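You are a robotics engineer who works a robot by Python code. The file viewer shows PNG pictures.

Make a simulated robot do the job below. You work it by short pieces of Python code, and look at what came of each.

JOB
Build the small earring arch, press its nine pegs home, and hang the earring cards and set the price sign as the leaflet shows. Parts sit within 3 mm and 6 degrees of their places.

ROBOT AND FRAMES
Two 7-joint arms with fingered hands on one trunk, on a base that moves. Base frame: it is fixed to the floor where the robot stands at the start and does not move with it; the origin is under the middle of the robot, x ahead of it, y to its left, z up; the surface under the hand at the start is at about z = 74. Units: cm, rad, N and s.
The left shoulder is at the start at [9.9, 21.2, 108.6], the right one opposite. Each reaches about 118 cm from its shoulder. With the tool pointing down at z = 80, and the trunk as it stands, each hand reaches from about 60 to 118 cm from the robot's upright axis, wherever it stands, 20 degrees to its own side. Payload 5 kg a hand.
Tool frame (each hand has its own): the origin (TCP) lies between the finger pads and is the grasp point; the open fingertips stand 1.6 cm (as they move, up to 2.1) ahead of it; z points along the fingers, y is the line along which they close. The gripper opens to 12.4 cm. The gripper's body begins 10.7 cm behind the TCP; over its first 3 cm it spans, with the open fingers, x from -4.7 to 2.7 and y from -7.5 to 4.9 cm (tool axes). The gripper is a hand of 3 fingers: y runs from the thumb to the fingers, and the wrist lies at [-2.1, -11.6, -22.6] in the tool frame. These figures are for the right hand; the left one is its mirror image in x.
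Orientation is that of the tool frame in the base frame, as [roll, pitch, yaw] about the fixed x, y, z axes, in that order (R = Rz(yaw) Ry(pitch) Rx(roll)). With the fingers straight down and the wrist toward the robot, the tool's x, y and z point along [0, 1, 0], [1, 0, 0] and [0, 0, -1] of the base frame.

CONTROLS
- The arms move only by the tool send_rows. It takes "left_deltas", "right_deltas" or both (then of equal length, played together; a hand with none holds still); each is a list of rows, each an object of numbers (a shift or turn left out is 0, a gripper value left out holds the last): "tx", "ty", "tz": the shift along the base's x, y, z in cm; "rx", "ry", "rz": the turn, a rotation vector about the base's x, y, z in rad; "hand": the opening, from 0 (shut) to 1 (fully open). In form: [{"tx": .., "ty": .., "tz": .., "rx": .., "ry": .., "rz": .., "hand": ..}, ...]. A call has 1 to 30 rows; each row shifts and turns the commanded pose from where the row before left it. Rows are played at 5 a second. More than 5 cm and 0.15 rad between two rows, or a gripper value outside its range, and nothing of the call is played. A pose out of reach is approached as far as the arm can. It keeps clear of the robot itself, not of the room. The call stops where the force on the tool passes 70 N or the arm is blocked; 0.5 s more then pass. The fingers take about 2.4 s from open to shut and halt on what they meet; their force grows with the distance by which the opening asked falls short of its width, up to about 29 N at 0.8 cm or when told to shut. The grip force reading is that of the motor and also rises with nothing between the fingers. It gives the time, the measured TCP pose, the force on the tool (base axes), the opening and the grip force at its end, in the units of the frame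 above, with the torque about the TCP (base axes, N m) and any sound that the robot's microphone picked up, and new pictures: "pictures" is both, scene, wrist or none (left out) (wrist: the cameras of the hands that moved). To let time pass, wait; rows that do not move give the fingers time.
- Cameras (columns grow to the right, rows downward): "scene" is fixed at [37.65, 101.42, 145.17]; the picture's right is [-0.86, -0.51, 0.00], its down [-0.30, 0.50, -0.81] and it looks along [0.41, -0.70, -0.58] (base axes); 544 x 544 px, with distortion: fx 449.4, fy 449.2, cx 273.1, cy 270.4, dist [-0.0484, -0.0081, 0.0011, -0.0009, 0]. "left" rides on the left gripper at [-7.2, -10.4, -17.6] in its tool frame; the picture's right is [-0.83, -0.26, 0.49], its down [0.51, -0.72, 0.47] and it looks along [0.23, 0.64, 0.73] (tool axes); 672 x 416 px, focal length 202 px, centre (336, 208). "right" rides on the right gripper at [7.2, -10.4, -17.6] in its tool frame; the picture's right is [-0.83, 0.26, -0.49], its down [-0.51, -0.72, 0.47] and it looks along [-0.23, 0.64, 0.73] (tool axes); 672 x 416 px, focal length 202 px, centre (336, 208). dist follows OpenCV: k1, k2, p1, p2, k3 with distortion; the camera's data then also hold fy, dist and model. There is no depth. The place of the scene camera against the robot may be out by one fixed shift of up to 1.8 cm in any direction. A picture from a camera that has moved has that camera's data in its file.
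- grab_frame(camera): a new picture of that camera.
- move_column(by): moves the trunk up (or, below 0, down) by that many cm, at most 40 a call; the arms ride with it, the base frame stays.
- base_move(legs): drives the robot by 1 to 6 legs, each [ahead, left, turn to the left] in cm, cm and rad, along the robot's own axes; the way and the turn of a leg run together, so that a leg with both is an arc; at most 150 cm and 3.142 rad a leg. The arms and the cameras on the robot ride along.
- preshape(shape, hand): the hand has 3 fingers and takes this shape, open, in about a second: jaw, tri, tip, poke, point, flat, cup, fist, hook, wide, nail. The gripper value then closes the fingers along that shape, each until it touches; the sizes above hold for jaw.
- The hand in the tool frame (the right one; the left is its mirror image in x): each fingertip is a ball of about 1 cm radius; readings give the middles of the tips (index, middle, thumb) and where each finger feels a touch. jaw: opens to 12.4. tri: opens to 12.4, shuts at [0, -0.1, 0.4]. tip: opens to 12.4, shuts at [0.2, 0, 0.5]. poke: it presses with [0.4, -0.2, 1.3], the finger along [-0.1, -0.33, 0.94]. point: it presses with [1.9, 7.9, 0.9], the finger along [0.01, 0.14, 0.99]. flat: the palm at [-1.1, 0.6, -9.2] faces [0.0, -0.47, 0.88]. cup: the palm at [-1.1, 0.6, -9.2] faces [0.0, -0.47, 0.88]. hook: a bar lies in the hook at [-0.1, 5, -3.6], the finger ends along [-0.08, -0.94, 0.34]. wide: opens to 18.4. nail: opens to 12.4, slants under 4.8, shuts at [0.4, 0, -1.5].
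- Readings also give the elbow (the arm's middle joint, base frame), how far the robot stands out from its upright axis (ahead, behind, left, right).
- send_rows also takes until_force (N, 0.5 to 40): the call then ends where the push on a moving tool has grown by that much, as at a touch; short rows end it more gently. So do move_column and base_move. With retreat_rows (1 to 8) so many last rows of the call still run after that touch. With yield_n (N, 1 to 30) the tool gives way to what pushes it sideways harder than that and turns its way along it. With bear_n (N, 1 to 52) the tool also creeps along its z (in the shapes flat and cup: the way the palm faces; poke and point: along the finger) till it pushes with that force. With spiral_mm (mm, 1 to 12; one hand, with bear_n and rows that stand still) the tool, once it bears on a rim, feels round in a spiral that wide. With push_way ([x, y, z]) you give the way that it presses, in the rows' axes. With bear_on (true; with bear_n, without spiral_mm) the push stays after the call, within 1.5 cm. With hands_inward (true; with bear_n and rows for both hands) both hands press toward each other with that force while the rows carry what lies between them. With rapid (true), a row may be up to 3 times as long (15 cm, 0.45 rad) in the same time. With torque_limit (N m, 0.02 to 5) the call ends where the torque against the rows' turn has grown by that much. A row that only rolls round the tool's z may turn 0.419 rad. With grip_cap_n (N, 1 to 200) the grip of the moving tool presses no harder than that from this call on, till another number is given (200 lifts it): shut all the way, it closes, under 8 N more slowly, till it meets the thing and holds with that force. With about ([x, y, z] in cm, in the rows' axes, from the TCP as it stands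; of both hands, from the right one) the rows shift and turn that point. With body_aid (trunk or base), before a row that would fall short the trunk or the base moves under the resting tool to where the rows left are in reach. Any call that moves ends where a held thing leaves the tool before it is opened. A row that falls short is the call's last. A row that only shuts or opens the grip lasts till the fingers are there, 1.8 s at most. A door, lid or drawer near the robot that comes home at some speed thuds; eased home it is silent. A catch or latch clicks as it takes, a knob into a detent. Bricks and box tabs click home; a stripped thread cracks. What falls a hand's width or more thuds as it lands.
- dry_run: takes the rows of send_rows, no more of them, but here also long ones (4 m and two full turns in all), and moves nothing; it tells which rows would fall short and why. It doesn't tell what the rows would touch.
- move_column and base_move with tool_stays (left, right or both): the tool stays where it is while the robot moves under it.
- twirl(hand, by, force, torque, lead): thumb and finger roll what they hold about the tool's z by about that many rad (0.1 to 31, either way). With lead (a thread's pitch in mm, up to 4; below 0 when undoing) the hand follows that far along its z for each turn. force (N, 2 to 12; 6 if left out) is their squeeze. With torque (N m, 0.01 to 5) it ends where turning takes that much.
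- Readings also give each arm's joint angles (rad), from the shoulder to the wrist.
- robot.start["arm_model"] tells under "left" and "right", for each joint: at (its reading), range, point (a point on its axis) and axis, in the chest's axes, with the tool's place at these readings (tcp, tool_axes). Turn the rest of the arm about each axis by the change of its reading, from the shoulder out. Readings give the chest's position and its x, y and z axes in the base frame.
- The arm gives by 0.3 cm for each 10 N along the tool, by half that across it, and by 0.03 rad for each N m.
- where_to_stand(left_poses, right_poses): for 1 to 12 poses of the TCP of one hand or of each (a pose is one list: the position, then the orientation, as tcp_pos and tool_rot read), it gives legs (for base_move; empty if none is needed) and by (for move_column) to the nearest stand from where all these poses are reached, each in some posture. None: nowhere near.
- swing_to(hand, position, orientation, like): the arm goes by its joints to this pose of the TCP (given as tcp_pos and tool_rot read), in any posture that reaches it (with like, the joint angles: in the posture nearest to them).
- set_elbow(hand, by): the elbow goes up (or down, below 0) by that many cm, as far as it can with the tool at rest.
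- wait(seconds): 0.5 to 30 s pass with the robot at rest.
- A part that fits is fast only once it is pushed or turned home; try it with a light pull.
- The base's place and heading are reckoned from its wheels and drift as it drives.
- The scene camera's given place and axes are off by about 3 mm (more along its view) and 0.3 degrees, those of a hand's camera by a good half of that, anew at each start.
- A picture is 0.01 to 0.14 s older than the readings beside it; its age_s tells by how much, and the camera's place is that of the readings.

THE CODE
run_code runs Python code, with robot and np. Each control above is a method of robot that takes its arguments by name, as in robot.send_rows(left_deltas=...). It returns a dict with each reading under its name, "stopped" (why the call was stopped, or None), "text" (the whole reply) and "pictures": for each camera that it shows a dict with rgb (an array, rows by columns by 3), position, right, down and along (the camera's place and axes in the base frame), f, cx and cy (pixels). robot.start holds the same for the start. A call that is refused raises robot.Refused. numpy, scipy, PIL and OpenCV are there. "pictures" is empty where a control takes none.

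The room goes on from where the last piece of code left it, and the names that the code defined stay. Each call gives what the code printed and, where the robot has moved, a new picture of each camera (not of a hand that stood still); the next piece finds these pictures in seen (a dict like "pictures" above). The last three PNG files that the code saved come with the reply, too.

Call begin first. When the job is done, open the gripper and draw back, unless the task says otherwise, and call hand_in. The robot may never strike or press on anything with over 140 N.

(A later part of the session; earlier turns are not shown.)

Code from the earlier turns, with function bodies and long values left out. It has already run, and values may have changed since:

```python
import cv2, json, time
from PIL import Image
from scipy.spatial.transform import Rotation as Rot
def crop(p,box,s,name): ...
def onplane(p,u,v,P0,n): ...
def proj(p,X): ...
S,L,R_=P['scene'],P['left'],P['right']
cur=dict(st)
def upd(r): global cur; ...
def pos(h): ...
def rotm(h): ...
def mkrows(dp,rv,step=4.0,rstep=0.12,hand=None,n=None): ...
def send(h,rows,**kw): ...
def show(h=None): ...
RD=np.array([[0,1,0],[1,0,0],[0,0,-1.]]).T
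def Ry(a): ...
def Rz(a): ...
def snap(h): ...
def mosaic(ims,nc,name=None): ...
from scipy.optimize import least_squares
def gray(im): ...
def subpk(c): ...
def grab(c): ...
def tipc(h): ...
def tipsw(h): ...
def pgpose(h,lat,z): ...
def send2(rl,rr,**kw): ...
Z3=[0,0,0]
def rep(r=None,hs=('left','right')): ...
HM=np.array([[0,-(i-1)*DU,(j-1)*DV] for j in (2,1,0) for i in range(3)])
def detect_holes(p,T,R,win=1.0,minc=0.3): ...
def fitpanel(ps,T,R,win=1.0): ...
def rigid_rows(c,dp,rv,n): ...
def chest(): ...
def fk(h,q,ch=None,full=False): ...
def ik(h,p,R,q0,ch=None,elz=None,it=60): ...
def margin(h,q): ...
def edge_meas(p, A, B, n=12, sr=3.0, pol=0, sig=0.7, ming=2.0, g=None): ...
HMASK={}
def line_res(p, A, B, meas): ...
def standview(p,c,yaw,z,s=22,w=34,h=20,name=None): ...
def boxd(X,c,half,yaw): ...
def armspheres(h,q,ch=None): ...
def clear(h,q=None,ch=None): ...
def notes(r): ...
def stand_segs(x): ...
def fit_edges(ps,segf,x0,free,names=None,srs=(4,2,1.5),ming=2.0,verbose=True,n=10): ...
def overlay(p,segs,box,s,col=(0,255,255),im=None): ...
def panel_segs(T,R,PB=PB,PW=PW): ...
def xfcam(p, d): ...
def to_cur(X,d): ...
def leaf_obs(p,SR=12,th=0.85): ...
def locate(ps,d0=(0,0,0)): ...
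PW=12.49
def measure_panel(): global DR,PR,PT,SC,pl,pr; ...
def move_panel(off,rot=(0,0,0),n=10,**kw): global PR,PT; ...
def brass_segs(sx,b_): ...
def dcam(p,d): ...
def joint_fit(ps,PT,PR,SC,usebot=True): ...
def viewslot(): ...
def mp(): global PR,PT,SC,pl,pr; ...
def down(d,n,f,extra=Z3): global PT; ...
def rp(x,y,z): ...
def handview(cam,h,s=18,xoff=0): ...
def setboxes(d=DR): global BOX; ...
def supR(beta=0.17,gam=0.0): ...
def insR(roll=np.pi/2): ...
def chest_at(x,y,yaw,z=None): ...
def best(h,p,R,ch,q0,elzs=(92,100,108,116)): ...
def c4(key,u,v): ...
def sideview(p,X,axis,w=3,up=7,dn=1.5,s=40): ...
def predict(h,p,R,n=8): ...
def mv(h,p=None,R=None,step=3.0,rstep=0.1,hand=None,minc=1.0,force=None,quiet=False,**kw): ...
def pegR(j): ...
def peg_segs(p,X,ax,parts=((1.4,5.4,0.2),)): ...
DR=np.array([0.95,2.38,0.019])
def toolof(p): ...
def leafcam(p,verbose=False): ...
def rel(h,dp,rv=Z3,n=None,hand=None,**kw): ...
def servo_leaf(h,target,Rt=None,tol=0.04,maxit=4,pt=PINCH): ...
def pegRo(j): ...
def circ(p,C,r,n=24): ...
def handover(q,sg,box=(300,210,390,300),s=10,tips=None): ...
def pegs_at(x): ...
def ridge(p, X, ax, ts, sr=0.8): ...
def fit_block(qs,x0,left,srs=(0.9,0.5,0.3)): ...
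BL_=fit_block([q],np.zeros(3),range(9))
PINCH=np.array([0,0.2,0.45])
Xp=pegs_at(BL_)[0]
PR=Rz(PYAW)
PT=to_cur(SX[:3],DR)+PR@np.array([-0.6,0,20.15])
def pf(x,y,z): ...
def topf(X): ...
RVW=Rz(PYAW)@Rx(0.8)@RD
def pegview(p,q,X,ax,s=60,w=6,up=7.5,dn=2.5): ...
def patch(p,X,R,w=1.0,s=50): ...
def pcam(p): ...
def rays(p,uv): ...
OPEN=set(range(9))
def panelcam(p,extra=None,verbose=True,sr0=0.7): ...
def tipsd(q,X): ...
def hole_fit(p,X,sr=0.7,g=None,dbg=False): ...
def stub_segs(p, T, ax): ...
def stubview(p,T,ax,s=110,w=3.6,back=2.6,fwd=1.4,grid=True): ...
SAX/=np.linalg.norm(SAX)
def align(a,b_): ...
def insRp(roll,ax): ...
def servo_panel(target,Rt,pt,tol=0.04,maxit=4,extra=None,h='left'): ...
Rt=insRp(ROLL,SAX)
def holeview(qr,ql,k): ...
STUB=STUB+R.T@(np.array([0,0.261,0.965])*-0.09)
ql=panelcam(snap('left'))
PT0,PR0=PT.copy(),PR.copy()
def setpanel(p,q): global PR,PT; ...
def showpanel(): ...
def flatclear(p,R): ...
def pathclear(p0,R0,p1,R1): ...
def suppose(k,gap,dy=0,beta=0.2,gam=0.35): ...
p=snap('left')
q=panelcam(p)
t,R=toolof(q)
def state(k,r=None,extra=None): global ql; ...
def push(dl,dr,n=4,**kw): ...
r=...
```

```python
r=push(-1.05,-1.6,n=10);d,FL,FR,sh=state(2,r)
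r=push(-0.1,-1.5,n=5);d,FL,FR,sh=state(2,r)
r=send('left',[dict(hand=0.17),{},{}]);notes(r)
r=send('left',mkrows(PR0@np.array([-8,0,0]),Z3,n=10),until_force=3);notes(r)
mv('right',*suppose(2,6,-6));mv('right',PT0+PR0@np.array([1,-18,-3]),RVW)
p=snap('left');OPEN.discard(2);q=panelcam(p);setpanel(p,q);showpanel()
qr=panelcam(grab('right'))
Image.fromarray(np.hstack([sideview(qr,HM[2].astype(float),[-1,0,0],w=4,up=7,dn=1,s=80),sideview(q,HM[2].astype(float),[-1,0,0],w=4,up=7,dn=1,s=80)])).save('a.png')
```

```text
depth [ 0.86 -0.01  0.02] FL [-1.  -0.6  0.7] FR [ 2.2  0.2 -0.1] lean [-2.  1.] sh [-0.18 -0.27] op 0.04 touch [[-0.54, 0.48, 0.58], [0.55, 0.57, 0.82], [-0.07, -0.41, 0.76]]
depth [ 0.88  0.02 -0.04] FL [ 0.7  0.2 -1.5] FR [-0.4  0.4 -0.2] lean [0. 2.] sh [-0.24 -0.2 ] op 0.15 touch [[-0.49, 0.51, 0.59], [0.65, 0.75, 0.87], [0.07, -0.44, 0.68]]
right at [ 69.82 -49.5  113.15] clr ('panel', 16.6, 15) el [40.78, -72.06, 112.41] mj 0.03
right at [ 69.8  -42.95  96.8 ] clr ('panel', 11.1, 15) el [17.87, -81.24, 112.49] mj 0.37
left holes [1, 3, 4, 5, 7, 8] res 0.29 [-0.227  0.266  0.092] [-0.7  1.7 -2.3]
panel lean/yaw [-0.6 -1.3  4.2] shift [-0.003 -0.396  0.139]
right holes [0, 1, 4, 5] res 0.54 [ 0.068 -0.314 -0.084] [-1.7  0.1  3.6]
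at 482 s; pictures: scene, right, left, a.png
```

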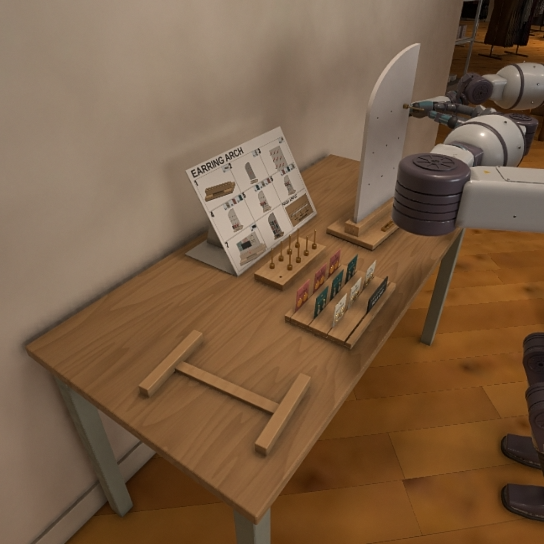

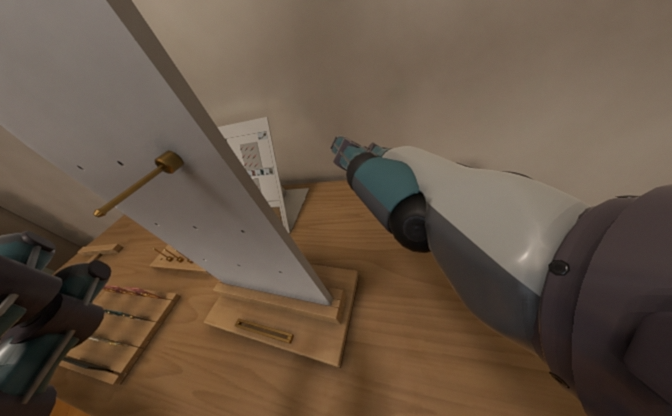

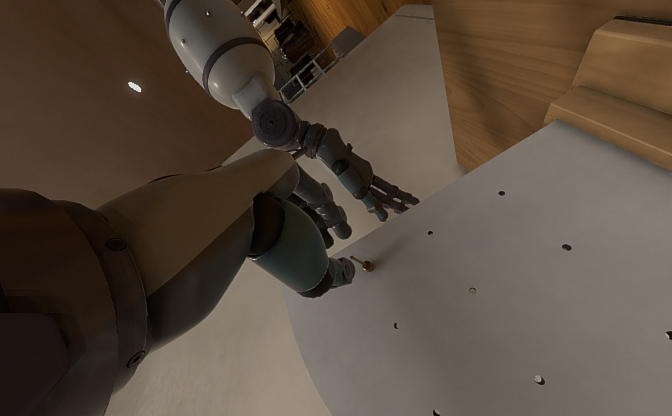

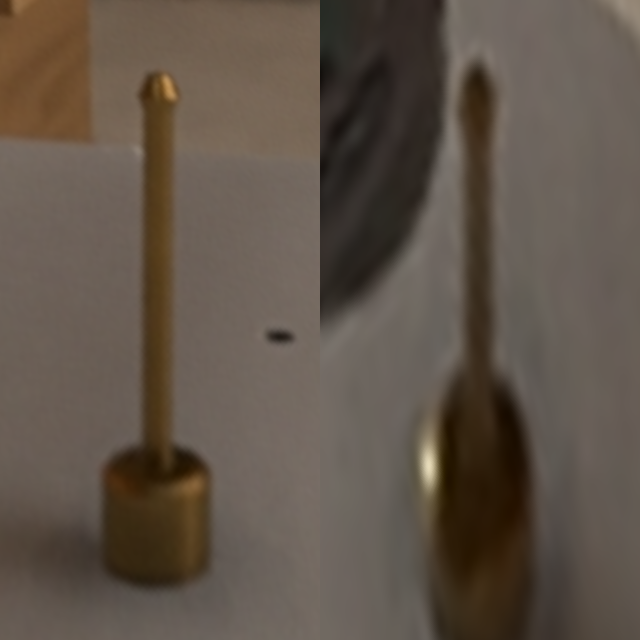

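```python
HOME={2}
def peg_mask(p,X,box,ss=4):
    u0,v0,u1,v1=box;m=np.zeros(((v1-v0)*ss,(u1-u0)*ss),np.uint8);a=np.linspace(0,6.283,20,endpoint=False);ring=np.stack([0*a,np.cos(a),np.sin(a)],1)
    for (x0,r0),(x1,r1) in (((0,.67),(1.17,.67)),((1.17,.19),(5.7,.19)),((5.72,.25),(6.1,.12))):
        uv=proj(p,np.vstack([X+[-x0,0,0]+ring*r0,X+[-x1,0,0]+ring*r1]));pts_=((uv-[u0,v0]+.5)*ss-.5)*16
        cv2.fillConvexPoly(m,cv2.convexHull(pts_.astype(np.int32)),255,cv2.LINE_AA,4)
    return cv2.GaussianBlur(cv2.resize(m.astype(np.float32)/255,(u1-u0,v1-v0),interpolation=cv2.INTER_AREA),(0,0),0.7)
def peg_fit(p,X,srpx=4,dbg=False):
    if (X+[-6,0,0]-p['position'])@p['along']<3 or (X-p['position'])@p['along']<3: return None
    a=np.linspace(0,6.283,8);ring=np.stack([0*a,np.cos(a),np.sin(a)],1)
    uv=proj(p,np.vstack([X+ring*.7,X+[-1.2,0,0]+ring*.7,X+[-3.5,0,0]+ring*.2]));u0,v0=np.floor(uv.min(0)).astype(int)-3;u1,v1=np.ceil(uv.max(0)).astype(int)+4
    if u0-srpx<0 or v0-srpx<0 or u1+srpx>672 or v1+srpx>416 or HMASK[p['h']][v0:v1,u0:u1].mean()>0.03: return None
    m=peg_mask(p,X,(u0,v0,u1,v1));im=p['rgb'][v0-srpx:v1+srpx,u0-srpx:u1+srpx].astype(np.float32)
    f=(im[...,0]-im[...,2])/(im.sum(2)+25);f=np.clip(f,None,np.percentile(f,92))
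    bg=np.median(im[...,2]);f2=np.clip(1-im[...,2]/bg,-0.1,0.55)
    k_=subpk(cv2.matchTemplate(f/f.std()+f2/f2.std(),m,cv2.TM_CCOEFF_NORMED))
    if dbg: print(k_)
    if k_ is None or k_[2]<0.72: return None
    return proj(p,X+[-1.0,0,0])[0]+[k_[0]-srpx,k_[1]-srpx]
def extra(q,g,sr):
    fs=[];used=[]
    for k in sorted(HOME):
        X=HM[k].astype(float);pxcm=np.linalg.norm(proj(q,X+[0,0.1,0])-proj(q,X))*10
        uv=peg_fit(q,X,srpx=int(np.clip(sr*pxcm+2,3,9)))
        if uv is not None: fs.append(lambda c,X=X,uv=uv:(proj(c,X+[-1.0,0,0])[0]-uv)/0.2);used.append(k)
    cy=q['position'][1]
    for sg,ztop in ((1,10.5),(-1,25)):
        x=0 if sg*cy<PW else 1.2
        A,B=np.array([x,sg*PW,-19.5]),np.array([x,sg*PW,ztop])
        m=edge_meas(q,A,B,n=24,sr=4 if sr>0.5 else 1.5,g=g,ming=3)
        if len(m)>=5:
            fs.append(lambda c,A=A,B=B,m=m:np.clip(line_res(c,A,B,m),-9,9)/0.5);used.append('LR'[sg<0]+str(len(m)))
    q['used']=used;extra.used=used
    return fs
for name,pp in (('l',p),('r',grab('right'))):
    a=panelcam(pp);b_=panelcam(pp,extra);print(extra.used,[np.median(f(b_)).round(2) if i>0 else f(b_).round(2) for i,f in enumerate(extra(b_,gray(pp['rgb']),0.28))],toolof(a)[0],toolof(b_)[0])
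SREF=grab('scene')
def scenecheck(name='s.png'):
    s_=grab('scene');a=cv2.resize(S['rgb'][170:360,240:430],None,fx=4,fy=4,interpolation=cv2.INTER_CUBIC);b_=cv2.resize(s_['rgb'][170:360,240:430],None,fx=4,fy=4,interpolation=cv2.INTER_CUBIC)
    o=np.stack([gray(a),gray(b_),gray(b_)],-1).astype(np.uint8);Image.fromarray(np.clip(o*1.6,0,255).astype(np.uint8)).save(name)
scenecheck()
```

```text
left holes [1, 3, 4, 5, 7, 8] res 0.19 [0.006 0.033 0.005] [-0.1  0.1 -1.1]
left holes [1, 3, 4, 5, 7, 8] res 0.16 [ 0.004  0.042 -0.005] [-0.1 -0.2 -1.4]
['R14'] [array([-0. , -0. , -0. , -0. , -0. , -0. , -0.2, -0.2, -0.2,  1.2, -0. , -0.2, -0.4, -0.4])] [-9.79  -7.507  9.436] [-9.798 -7.504  9.432]
right holes [0, 1, 4, 5] res 0.27 [ 0.09  -0.312 -0.063] [-2.2  1.2  4.1]
right holes [0, 1, 4, 5] res 0.3 [ 0.094 -0.307 -0.03 ] [-3.1  1.7  4.1]
[2, 'L15', 'R14'] [array([-2.87, -0.99]), np.float64(-0.2), np.float64(0.0)] [  0.881 -17.952  -3.014] [  0.875 -17.963  -2.993]
at 482 s; pictures: s.png
```

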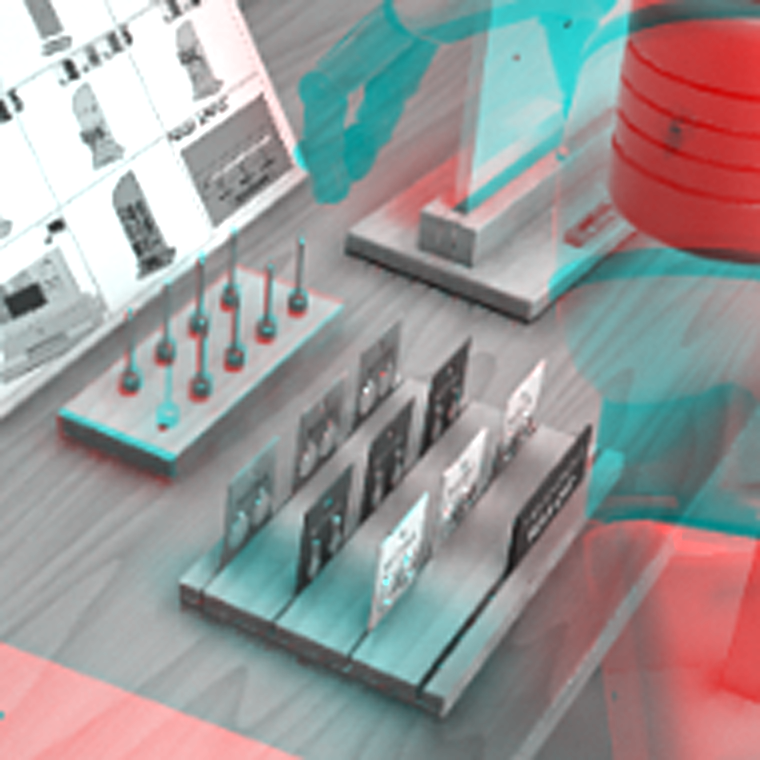

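```python
LEFTP=[5,1,6,2,7,3,8,4]
def pf0(x,y,z): return PT0+PR0@np.array([x,y,z],float)
def pegR(j): return Rz(-0.085+(-0.33 if (j>=5 or j==4) else 0.33))@RD
def to_block():
    if topf(pos('left'))[1]<15:
        c=(pos('left')-PT0)@PR0
        if c[0]>-9.5: mv('left',pf0(-10,c[1],c[2]),quiet=True)
        mv('left',pf0(-11,22,8),PR0@insRp(1.0,np.array([0,0,1.])),quiet=True)
        mv('left',[76,16,100],Rz(-0.1)@Ry(-0.3)@RD,quiet=True)
def pick(j):
    global BL_,Xp
    to_block();Xp=pegs_at(BL_)[j];Xc=to_cur(Xp,DR)
    mv('left',Xc+[-1.5,2.5,13],Rz(0.0)@RD,hand=0.17);q1=leafcam(snap('left'))
    mv('left',Xc+[0,0,8.6],pegR(j));q2=leafcam(snap('left'))
    BL_=fit_block([q1,q2],BL_,LEFTP,srs=(0.6,0.35,0.3));Xp=pegs_at(BL_)[j]
    q=servo_leaf('left',Xp+[0,0,7.3],pegRo(j),pt=PINCH,tol=0.12,maxit=3)
    r=rel('left',[0,0,-5.2],n=12,until_force=2.5)
    if r['stopped']: raise RuntimeError('touch on the way down')
    q=servo_leaf('left',Xp+[0,0,2.0],pegRo(j),pt=PINCH,tol=0.07)
    r=send('left',mkrows([0,0,-1.3],Z3,n=14),until_force=1.5)
    q=leafcam(snap('left'));t,R=toolof(q);c=R.T@(Xp-t);print('peg base in tool',c)
    if not r['stopped'] or not 1.55<c[2]<1.9: raise RuntimeError('odd touch')
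    r=send('left',[dict(hand=0.0),{},{},{},{}],grip_cap_n=8);r=upd(robot.wait(seconds=1));rep(r,['left'])
    r=send('left',mkrows([0,0,1.6],Z3,n=8)+[{},{}]);notes(r)
    r=rel('left',[0,0,6.5],n=6);rep(r,['left'])
    if r.get('left_touch') is None or any(x is None for x in r['left_touch']): raise RuntimeError('no three touches')
    LEFTP.remove(j)
    mv('left',[76,16,102],Rz(-0.1)@Ry(-0.3)@RD,quiet=True)
    r=mv('left',pf0(-10,22,10),PR0@insRp(1.0,np.array([0,0,1.])));return r
r=pick(5)
```

```text
left at [85.41 17.37 88.8 ] clr ('leaflet', 5.0, 15) el [37.2, 43.43, 105.13] mj 0.78
left at [87.21 14.67 84.78] clr ('leaflet', 2.7, 15) el [38.36, 41.98, 103.37] mj 0.96
block [-0.099  0.702 -0.014] n 30 med 0.14
servo err [-0.029  0.036 -0.082] [-1.493  2.175 -4.095] 1
servo err [0.046 0.034 0.043] [-1.507  1.914 -3.982] 1
STOP stopped in row 10 (left hand): the force on the tool changed by as much as was asked; the commanded pose now lies on the row's line, as far along as the tool got
peg base in tool [-0.003  0.161  1.792]
left [87.04 14.68 77.87] F [0.0, 0.2, -0.3] M [-0.01, -0.04, 0.0] op 0.41 g 7.7 touch [[-0.64, 0.25, 0.51], [0.57, 0.47, 0.56], [-0.01, -0.59, 0.58]] tips [[-1.33, 0.64, 0.49], [1.29, 0.88, 0.39], [-0.04, -1.41, 0.26]]
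left [87.08 14.62 86.03] F [0.4, -0.1, -0.3] M [-0.02, 0.03, 0.02] op 0.41 g 8.3 touch [[-0.62, 0.29, 0.47], [0.61, 0.46, 0.49], [-0.05, -0.6, 0.49]] tips [[-1.33, 0.64, 0.49], [1.29, 0.88, 0.39], [-0.04, -1.41, 0.26]]
left at [ 65.88  -1.79 109.62] clr ('cards', 13.7, 13) el [23.04, 50.25, 96.8] mj 0.12
at 515 s; pictures: scene, left
```

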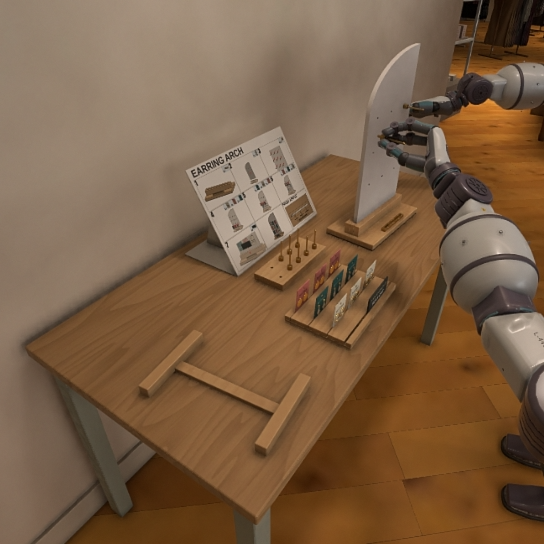

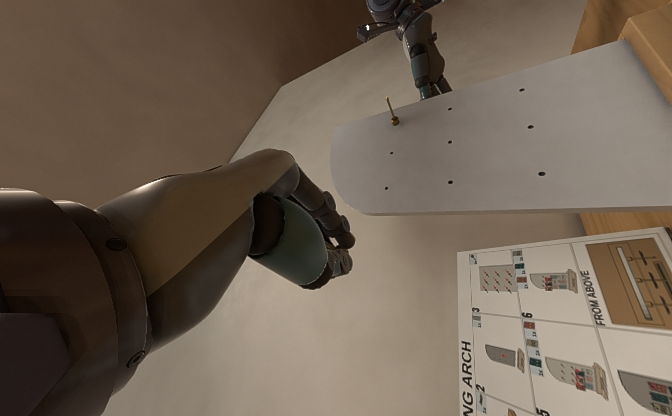

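```python
EZ=np.array([0,0,1.])
def stub_meas(qr,T,ax,s=100):
    im,e=stubview(qr,T,ax,s=s,w=2.4,back=1.6,fwd=0.9,grid=False);f=im.astype(np.float32)
    c=(f[...,0]-f[...,2])/(f.sum(2)+20);bgB=np.median(f[int(2.1*s):,:,2]);d=1-f[...,2]/bgB
    bgc=np.median(c[int(2.1*s):])
    dark=(d>0.22)|(c>bgc+0.07)
    xs=np.arange(im.shape[1])/s-1.2
    prof=(c[:,int(0.6*s):int(1.8*s)]>bgc+0.08).mean(1);rows_=np.where((prof>0.2)&(np.arange(len(prof))>0.9*s))[0]
    if len(rows_)==0: return None,e,im
    # end of the stub: last row that is still brass
    xc=0
    ye=rows_.max();band=slice(ye-int(0.55*s),ye-int(0.2*s))
    cb=np.clip(c[band].mean(0)-bgc,0,None);db=d[band].mean(0)
    on=np.where((cb>0.45*np.percentile(cb,92))|(db>0.5*np.percentile(db,90)))[0]
    runs=np.split(on,np.where(np.diff(on)>3)[0]+1);run=max(runs,key=len)
    xl,xr=xs[run[0]],xs[run[-1]];xc=(xl+xr)/2
    col=d[:,int((xc+1.2-0.12)*s):int((xc+1.2+0.12)*s)].mean(1);colc=c[:,int((xc+1.2-0.12)*s):int((xc+1.2+0.12)*s)].mean(1)-bgc
    ref_=np.median(colc[band]);yy=band.stop
    while yy<len(col)-1 and colc[yy]>0.5*ref_: yy+=1
    v=T-qr['position'];el=np.arcsin(v@ax/np.linalg.norm(v));dz=yy/s-1.6-0.27*np.tan(abs(el))
    im=im.copy()
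    for x_ in (xl,xr): cv2.line(im,(int((x_+1.2)*s),band.start),(int((x_+1.2)*s),band.stop),(0,255,255),1)
    cv2.line(im,(int((xl+1.2)*s),yy),(int((xr+1.2)*s),yy),(0,255,255),1)
    return (xc,dz,xr-xl,np.tan(el)),e,im
def collar_centre():
    T=np.mean([upd(robot.wait(seconds=0.5))['left_touch'] for _ in range(4)],0)
    s_=least_squares(lambda c:np.linalg.norm(T[:,:2]-c,axis=1)-0.67,np.zeros(2));return np.array([*s_.x,0.55])
def inhand(rolls=(0.7,1.9),at=(-2.5,-4,16)):
    global STUB,SAX
    STUB=np.array([0.03,0.15,2.62]);A=[];b_=[];ims=[]
    mv('left',pf0(-10,at[1],at[2]),PR0@insRp(rolls[0],EZ),quiet=True)
    for ro in rolls:
        Rt=insRp(ro,EZ);mv('left',pf0(*(np.array(at)-Rt@STUB)),PR0@Rt)
        p=snap('left');ql=panelcam(p,extra,verbose=False);u1=extra.used;setpanel(p,ql);qr=panelcam(grab('right'),extra)
        t,R=toolof(ql);T=t+R@STUB;m,e,im=stub_meas(qr,T,R@EZ);ims.append(im);print('meas',np.round(m,3),u1,extra.used,'sd',tipsd(ql,T),tipsd(qr,T))
        v=T-qr['position'];v=v-(v@(R@EZ))*(R@EZ);v/=np.linalg.norm(v)
        A+=[R.T@e,(EZ-m[3]*(R.T@v))*0.5];b_+=[m[0],m[1]*0.5]
    d=np.linalg.lstsq(np.array(A),np.array(b_),rcond=None)[0];STUB=STUB+d
    cc=collar_centre();SAX=(STUB-cc)*np.array([0.6,0.6,1]);SAX/=np.linalg.norm(SAX)
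    print('STUB',STUB,'res',np.array(A)@d-b_,'collar',cc,'ax',SAX)
    mv('left',pf0(-10,at[1],at[2]),PR0@insRp(1.6,EZ),quiet=True)
    return ims
ims=inhand();mosaic(ims,2,'a.png');
```

```text
left at [ 66.33 -28.06 115.85] clr ('cards', 6.4, 5) el [44.26, 25.37, 90.86] mj 0.27
right holes [0, 1, 4, 5] res 0.47 [ 0.201 -0.068  0.008] [-4.2  7.8  6.4]
Traceback (most recent call last):
  File "code75", line 44, in <module>
    ims=inhand();mosaic(ims,2,'a.png');
  File "code75", line 36, in inhand
    t,R=toolof(ql);T=t+R@STUB;m,e,im=stub_meas(qr,T,R@EZ);ims.append(im);print('meas',np.round(m,3),u1,extra.used,'sd',tipsd(ql,T),tipsd(qr,T))
                                                                                      ~~~~~~~~^^^^^
TypeError: unsupported operand type(s) for *: 'NoneType' and 'float'
at 519 s; pictures: scene, left
```

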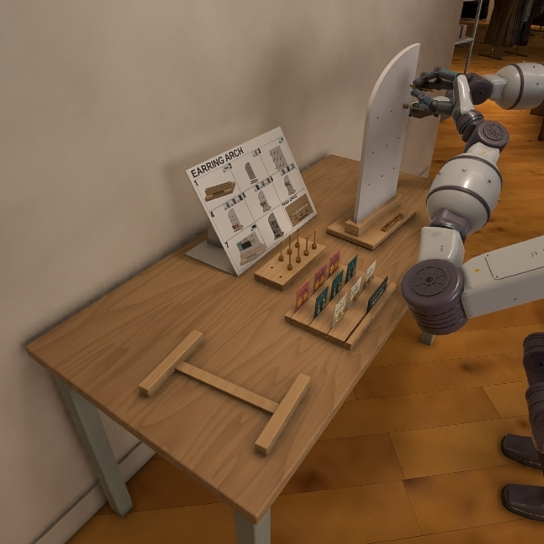

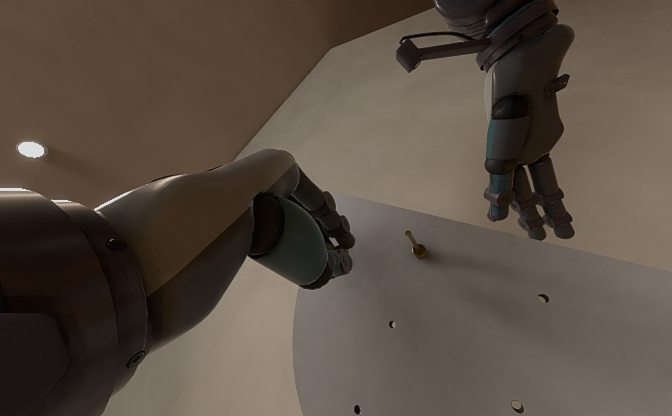

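```python
pr=grab('right');Image.fromarray(cv2.resize(pr['rgb'],None,fx=2,fy=2)).save('a.png')
```

```text
at 519 s; pictures: a.png
```

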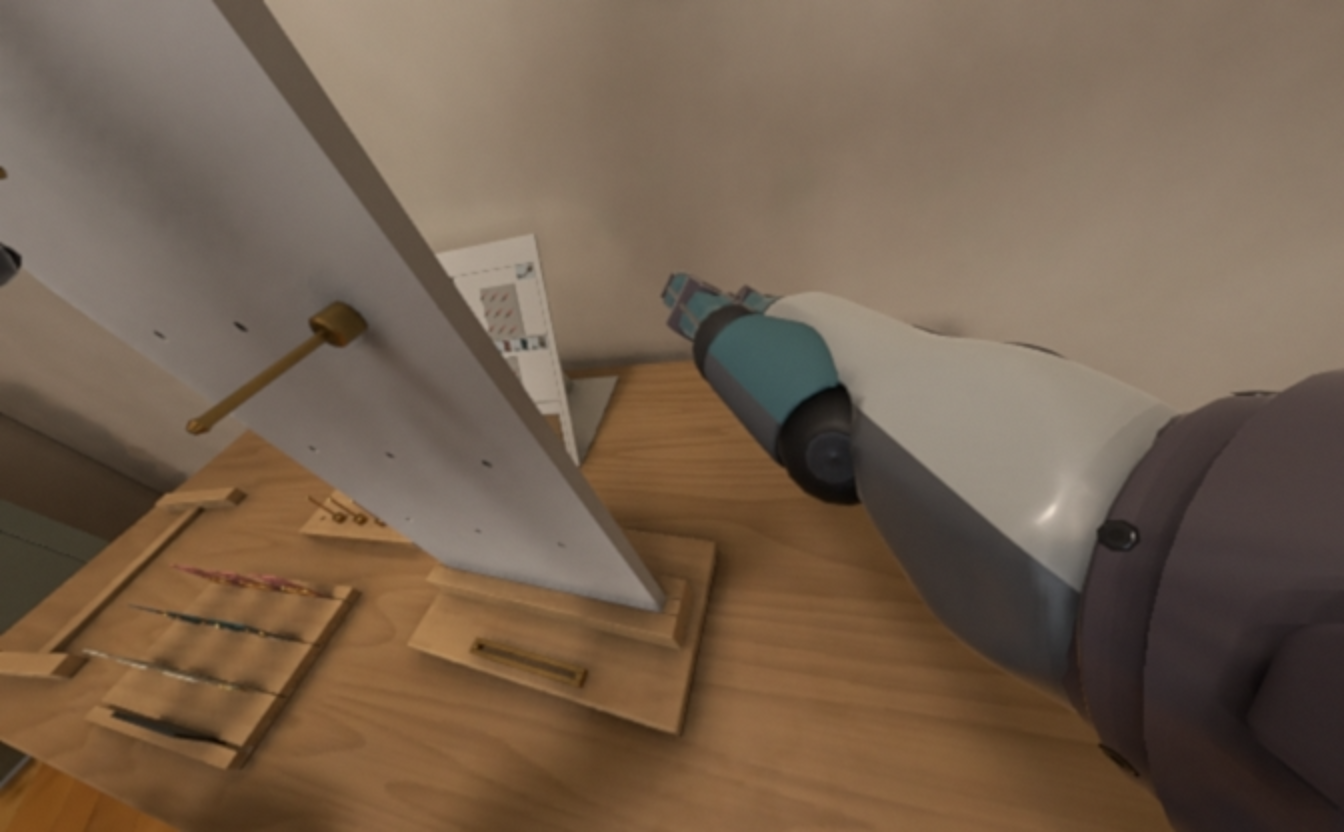

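```python
def rview(z): 
    c=(pos('right')-PT0)@PR0
    return mv('right',pf0(1,-18,z-12.5),RVW,quiet=True)
rview(16)
ims=inhand(rolls=(0.8,2.0));mosaic([cv2.resize(i,None,fx=2,fy=2) for i in ims],2,'a.png');
```

```text
left at [ 66.12 -28.03 115.73] clr ('cards', 7.6, 5) el [45.43, 26.62, 93.05] mj 0.26
right holes [1, 3, 8] res 0.39 [ 0.117 -0.166 -0.04 ] [4.4 2.6 7.6]
meas [-0.115  0.017  0.53   0.308] [2, 'R16'] [2, 'L19', 'R19'] sd [0.034 0.013 0.011] [0.044 0.062 0.03 ]
left at [ 66.21 -27.91 115.63] clr ('panel', 13.3, 15) el [44.87, 28.92, 130.54] mj 0.28
right holes [0, 1] res 0.41 [ 0.024 -0.106  0.082] [-3.6  3.8  3.2]
meas [-0.075  0.007  0.53   0.309] [2, 'L8', 'R17'] [2, 'L13', 'R18'] sd [0.025 0.009 0.008] [0.038 0.063 0.037]
STUB [-0.086  0.12   2.641] res [ 0.001  0.008  0.001 -0.008] collar [0.063 0.184 0.55 ] ax [-0.043 -0.018  0.999]
at 529 s; pictures: scene, right, left, a.png
```

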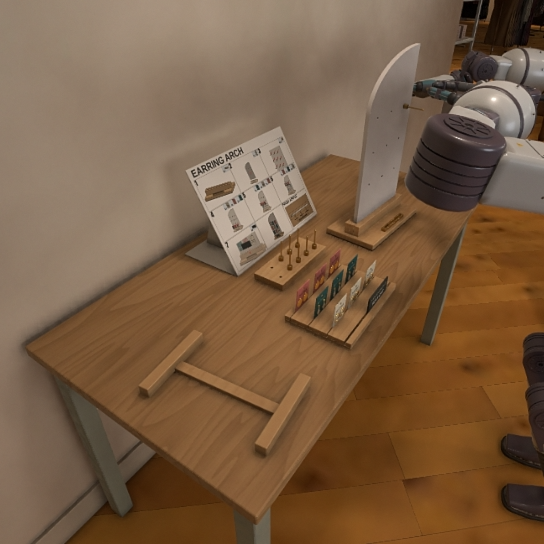

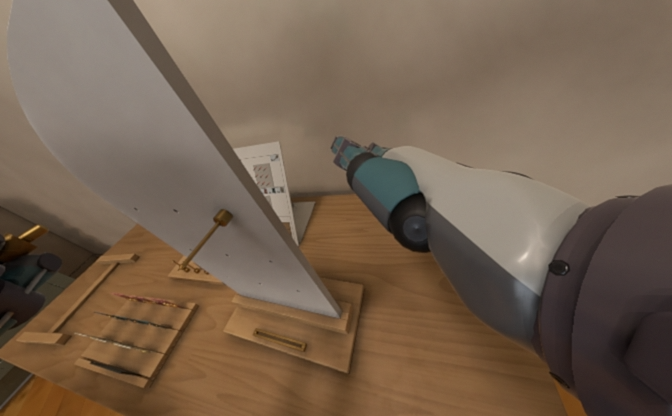

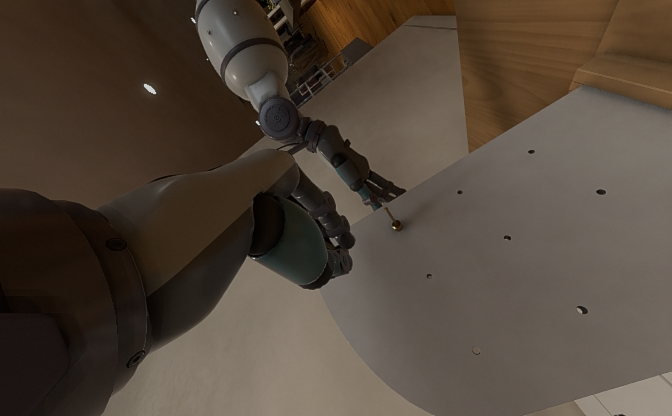

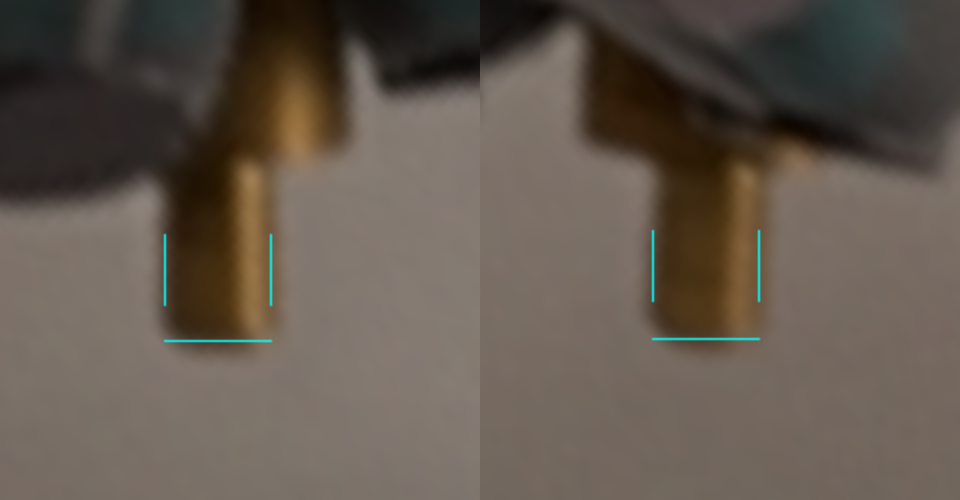

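```python
def roll_for(k): return 1.8 if k>=6 else 1.65
def aim(k):
    global STUB,ql,Rt
    Rt=insRp(roll_for(k),SAX)
    mv('left',pf0(*(HM[k]+[-8,0,0]-Rt@STUB)),PR0@Rt)
    mv('right',pf0(1,-18,max(HM[k][2]-12.5,-17.5)),RVW,quiet=True)
    p=snap('left');setpanel(p,panelcam(p,extra,verbose=False));showpanel()
    mv('left',pf(*(HM[k]+[-1.5,0,0]-Rt@STUB)),PR@Rt,step=1.5)
    ql=servo_panel(HM[k]+[-0.6,0,0],Rt,STUB,extra=extra,tol=0.08,maxit=3);print(extra.used)
    qr=panelcam(grab('right'),extra);t,R=toolof(ql);T=t+R@STUB
    m,e,im=stub_meas(qr,T,R@SAX);o=hole_fit(qr,HM[k].astype(float),0.2)
    if o is not None:
        hx=onplane(qr,*o[0],Z3,np.array([1.,0,0]))-HM[k];print('hole seen at',hx,hx@e)
    print('stub meas',np.round(m,3),'e',e);return holeview(qr,ql,k),im,m,e
SAX=np.array([-0.02,-0.01,1.]);SAX/=np.linalg.norm(SAX)
a,im,m,e=aim(8);Image.fromarray(np.hstack([a,cv2.resize(im,(422,440))])).save('a.png')
```

```text
left at [ 60.25 -30.83  90.22] clr ('table', 9.4, 13) el [49.12, 26.29, 103.25] mj 0.25
panel lean/yaw [-1.4  2.6  2.2] shift [-0.03  -0.272  0.079]
left at [ 66.51 -32.08  90.3 ] clr ('table', 9.0, 13) el [49.57, 25.69, 104.59] mj 0.39
servo err [ 0.012 -0.003  0.026] [-2.3 -3.7 -0.2] 1 sd [0.034 0.011 0.015]
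[2, 'R13']
right holes [3, 4, 5, 6, 7, 8] res 0.73 [-0.21  -0.101  0.014] [-7.   2.3 -0.1]
hole seen at [ 0.    -0.011 -0.013] -0.016496353453490785
stub meas [-0.085 -0.065  0.53   0.463] e [0.003 0.476 0.88 ]
stub est [-0.612  0.003 -0.026] e [0.003 0.476 0.88 ]
at 538 s; pictures: scene, right, left, a.png
```

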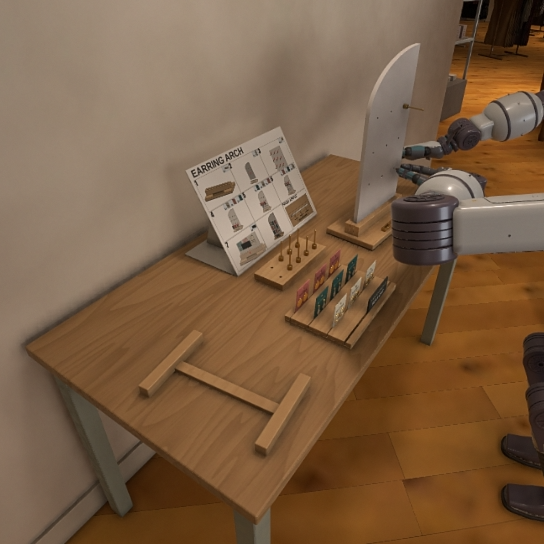

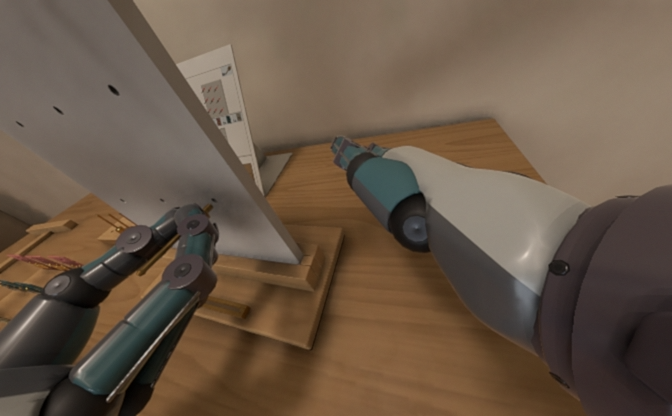

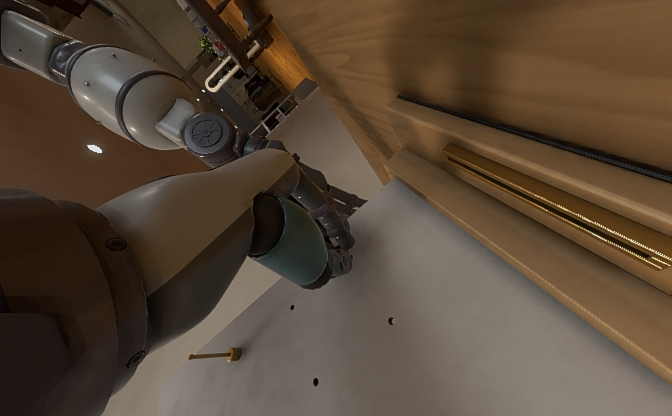

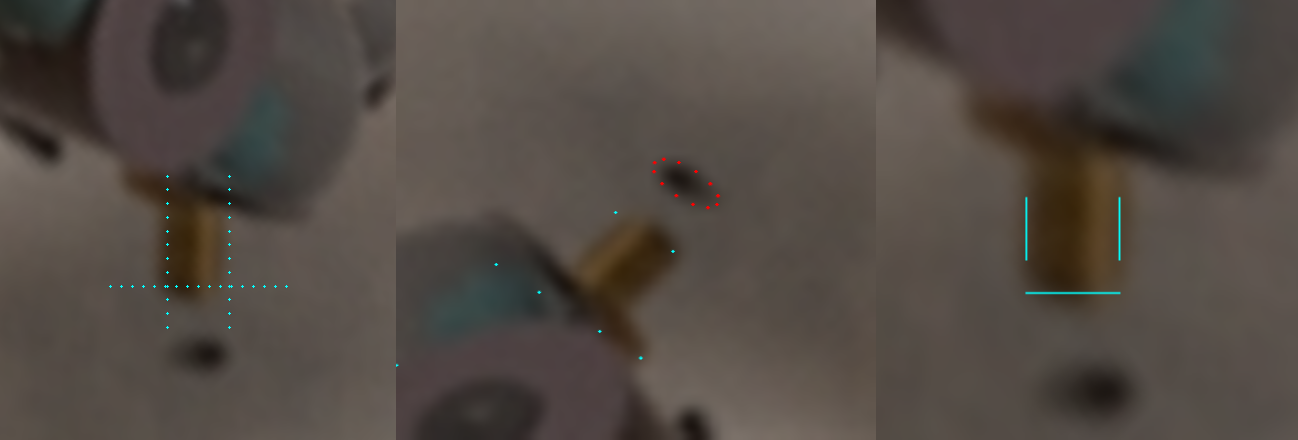

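```python
def start_in(k,m,e,hx=0.0):
    global STUB,ql
    t,R=toolof(ql);STUB=STUB+R.T@(e*(m[0]+0.012-hx))
    ql=servo_panel(HM[k]+[-0.35,0,0],Rt,STUB,extra=extra,tol=0.035,maxit=4)
    t,R=toolof(ql);gap=-(t+R@STUB)[0];adv=gap+(0.25 if k>=6 else 0.4)
    r=send('left',mkrows(PR@np.array([adv,0,0]),Z3,n=14),until_force=1.5)
    d,FL,FR,sh=state(k,r,extra)
    qr=panelcam(grab('right'),extra,verbose=False);return holeview(qr,ql,k)
def backing(k):
    p1,R1=suppose(k,5,min(0,-13-HM[k][1]),gam=GAM[k//3]);p2,R2=suppose(k,1.0,0,gam=GAM[k//3])
    c=pathclear(pos('right'),rotm('right'),p1,R1)
    if c<2: raise RuntimeError('path %s'%c)
    mv('right',p1,R1,step=2.5,rstep=0.08,quiet=True)
    mv('right',*suppose(k,2.5,0,gam=GAM[k//3]),step=1.5,quiet=True);mv('right',p2,R2,step=1.0)
    r=send('right',mkrows(PR@np.array([-1.9,0,0]),Z3,n=28),until_force=1.5)
    if not r['stopped']: raise RuntimeError('no touch behind')
    print('touch R',r.get('right_touch'));return state(k,r,extra)
GAM=[0.35,0.35,0.4]
def press(k,fmax=14):
    snapped=False;d,FL,FR,sh=state(k,None,extra)
    for i in range(14):
        bal=np.clip((FL[0]+FR[0])*0.03,-0.08,0.08)+np.clip((0.1-sh[0])*0.25,-0.08,0.08)
        r=push(0.15+bal,0.2-bal);d,FL,FR,sh=state(k,r,extra)
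        if 'snap' in r['text']: snapped=True
        if snapped or FL[0]<-fmax or abs(FL[0]+FR[0])>4: break
    if snapped:
        r=push(0.1,0.13);d,FL,FR,sh=state(k,r,extra)
    return snapped,FL[0]
a=start_in(8,m,e,-0.016);Image.fromarray(a).save('a.png')
backing(8);res_=press(8);print(res_)
```

```text
servo err [ 0.06   0.044 -0.05 ] [-1.8 -3.6  0.1] 3 sd [0.034 0.011 0.015]
STOP stopped in row 14 (left hand): the force on the tool changed by as much as was asked; the commanded pose now lies on the row's line, as far along as the tool got
depth [-0.06 -0.06 -0.02] FL [-0.9 -1.1  0.9] FR [ 0.6 -0.9 -1.4] lean [24.  2.] sh [ 0.53 -0.27] op 0.18 touch [[-0.61, 0.37, 0.62], [0.65, 0.59, 0.72], [-0.08, -0.53, 0.62]]
stub est [-0.062 -0.065 -0.02 ] e [-0.016  0.475  0.88 ]
right at [ 66.28 -42.76  94.69] clr ('panel', 9.1, 15) el [38.99, -72.56, 106.5] mj 0.14
STOP stopped in row 20 (right hand): the force on the tool changed by as much as was asked; the commanded pose now lies on the row's line, as far along as the tool got
touch R [None, [-1.49, 12.9, -1.65], None]
depth [-0.02 -0.09 -0.  ] FL [-1.1 -0.1 -0.9] FR [ 1.6  0.7 -0.1] lean [23.  2.] sh [ 0.37 -0.28] op 0.18 touch [[-0.65, 0.31, 0.58], [0.66, 0.4, 0.8], [-0.02, -0.5, 0.74]]
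depth [-0.01 -0.1   0.  ] FL [-1.4 -0.1 -0.1] FR [ 1.4 -0.1 -0.3] lean [23.  2.] sh [ 0.36 -0.29] op 0.18 touch [[-0.58, 0.34, 0.62], [0.65, 0.48, 0.82], [-0.02, -0.57, 0.68]]
depth [ 0.02 -0.04  0.  ] FL [-2.9 -0.2 -0.8] FR [ 4.2  0.5 -0.5] lean [22.  2.] sh [ 0.48 -0.23] op 0.18 touch [[-0.55, 0.26, 0.57], [0.71, 0.37, 0.77], [0.04, -0.49, 0.71]]
depth [ 0.03 -0.05 -0.02] FL [-4.7  0.   0.6] FR [4.5 0.1 0.3] lean [20.  0.] sh [ 0.45 -0.24] op 0.19 touch [[-0.63, 0.28, 0.57], [0.67, 0.41, 0.8], [-0.05, -0.55, 0.67]]
depth [ 0.05 -0.04 -0.04] FL [-7.1  1.  -0. ] FR [ 7.9  0.9 -0.8] lean [17.  1.] sh [ 0.4  -0.24] op 0.19 touch [[-0.54, 0.27, 0.45], [0.63, 0.38, 0.88], [-0.01, -0.59, 0.74]]
depth [ 0.1  -0.03 -0.05] FL [-10.5   1.5   0.7] FR [10.5  1.2 -1. ] lean [19.  1.] sh [ 0.42 -0.24] op 0.19 touch [[-0.63, 0.32, 0.48], [0.62, 0.43, 0.89], [-0.03, -0.57, 0.53]]
depth [ 0.12 -0.03 -0.06] FL [-11.1   3.2   0.4] FR [12.2 -0.6 -1.2] lean [13.  1.] sh [ 0.25 -0.27] op 0.2 touch [[-0.55, 0.32, 0.46], [0.67, 0.36, 0.97], [-0.04, -0.61, 0.67]]
depth [ 0.24  0.03 -0.07] FL [-13.8   4.3   0.7] FR [13.9  1.7 -1.7] lean [12.  2.] sh [ 0.18 -0.13] op 0.24 touch [[-0.62, 0.23, 0.56], [0.66, 0.27, 0.88], [-0.08, -0.66, 0.58]]
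depth [ 0.37  0.1  -0.07] FL [-15.2   6.3   2. ] FR [17.6  2.1 -2.6] lean [8. 2.] sh [ 0.06 -0.21] op 0.22 touch [[-0.62, 0.2, 0.54], [0.68, 0.36, 0.9], [0.08, -0.76, 0.63]]
(False, np.float64(-15.176218594903668))
at 570 s; pictures: scene, right, left, a.png
```

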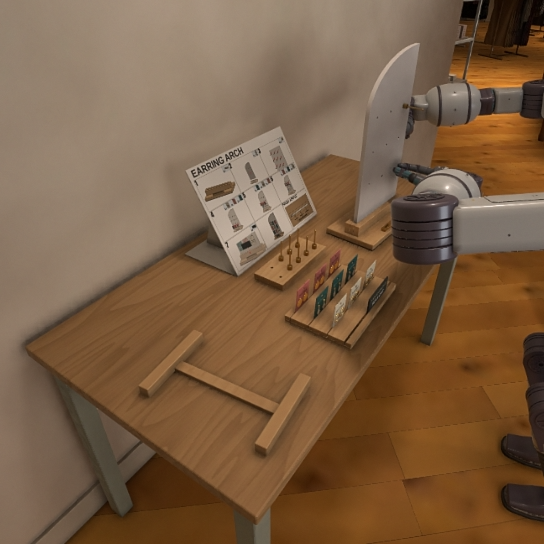

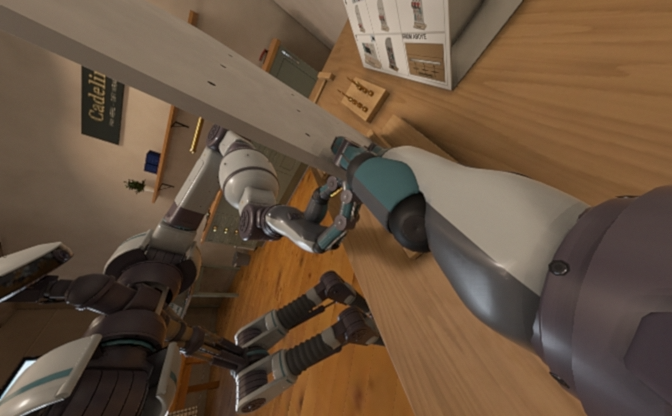

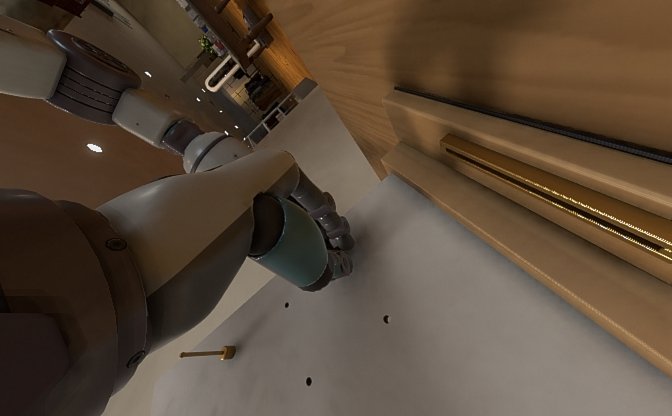

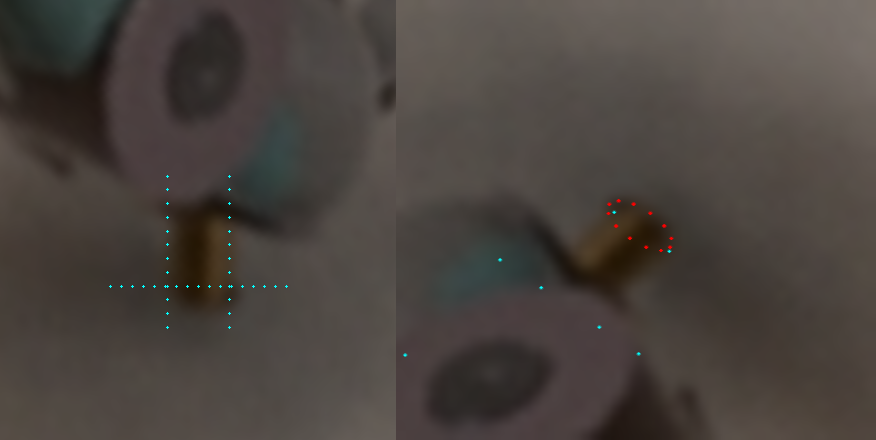

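```python
def unload(k,FL):
    f=-FL;r=push(-0.062*f,-0.095*f,n=10);d,FL_,FR,sh=state(k,r,extra)
    r=push(-0.05,-1.6,n=5);return state(k,r,extra)
unload(8,-15.2)
r=send('left',mkrows(PR0@np.array([-0.9,0,0]),Z3,n=6));state(8,r,extra)
def right_back(k,z=None):
    mv('right',*suppose(k,3,0,gam=GAM[k//3]),quiet=True)
    mv('right',*suppose(k,5,min(0,-13-HM[k][1]),gam=GAM[k//3]),quiet=True)
    mv('right',pf0(1,-18,max((HM[k][2] if z is None else z)-12.5,-17.5)),RVW,step=2.5,rstep=0.08,quiet=True)
right_back(8);state(8,None,extra)
qr=panelcam(grab('right'),extra);t,R=toolof(ql);m,e,im=stub_meas(qr,t+R@STUB,R@SAX);print(m)
Image.fromarray(np.hstack([holeview(qr,ql,8),cv2.resize(im,(422,440))])).save('a.png')
```

```text
depth [ 0.24  0.14 -0.01] FL [-2.5  1.6 -0.5] FR [ 3.6 -0.1  0.1] lean [-12.   1.] sh [-0.39 -0.17] op 0.21 touch [[-0.63, 0.32, 0.6], [0.67, 0.34, 0.75], [0.05, -0.63, 0.59]]
depth [-0.03 -0.   -0.02] FL [ 0.1 -0.5  0.1] FR [-0.5 -0.6  0.5] lean [1. 2.] sh [ 0.09 -0.22] op 0.15 touch [[-0.57, 0.29, 0.57], [0.7, 0.46, 0.63], [-0.07, -0.5, 0.68]]
depth [-0.92  0.04  0.06] FL [-0.6  0.6  0.4] FR [0.5 0.2 0.7] lean [3. 2.] sh [-0.02 -0.15] op 0.15 touch [[-0.63, 0.41, 0.63], [0.73, 0.42, 0.66], [0.03, -0.53, 0.64]]
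depth [-0.93  0.02  0.01] FL [0.5 0.1 0.5] FR [-0.3  0.4 -0.4] lean [3. 1.] sh [-0.01 -0.15] op 0.0 touch [[-0.53, 0.29, 0.69], [0.62, 0.47, 0.75], [0.04, -0.53, 0.79]]
right holes [3, 4, 5, 6, 7, 8] res 0.47 [-0.151 -0.053  0.021] [-3.5  0.5 -0.5]
(np.float64(-0.34500000000000003), np.float64(-0.019283179679372445), np.float64(0.5499999999999999), np.float64(0.44178955436804557))
stub est [-0.933  0.016  0.014] e [0.003 0.469 0.883]
at 583 s; pictures: scene, right, left, a.png
```

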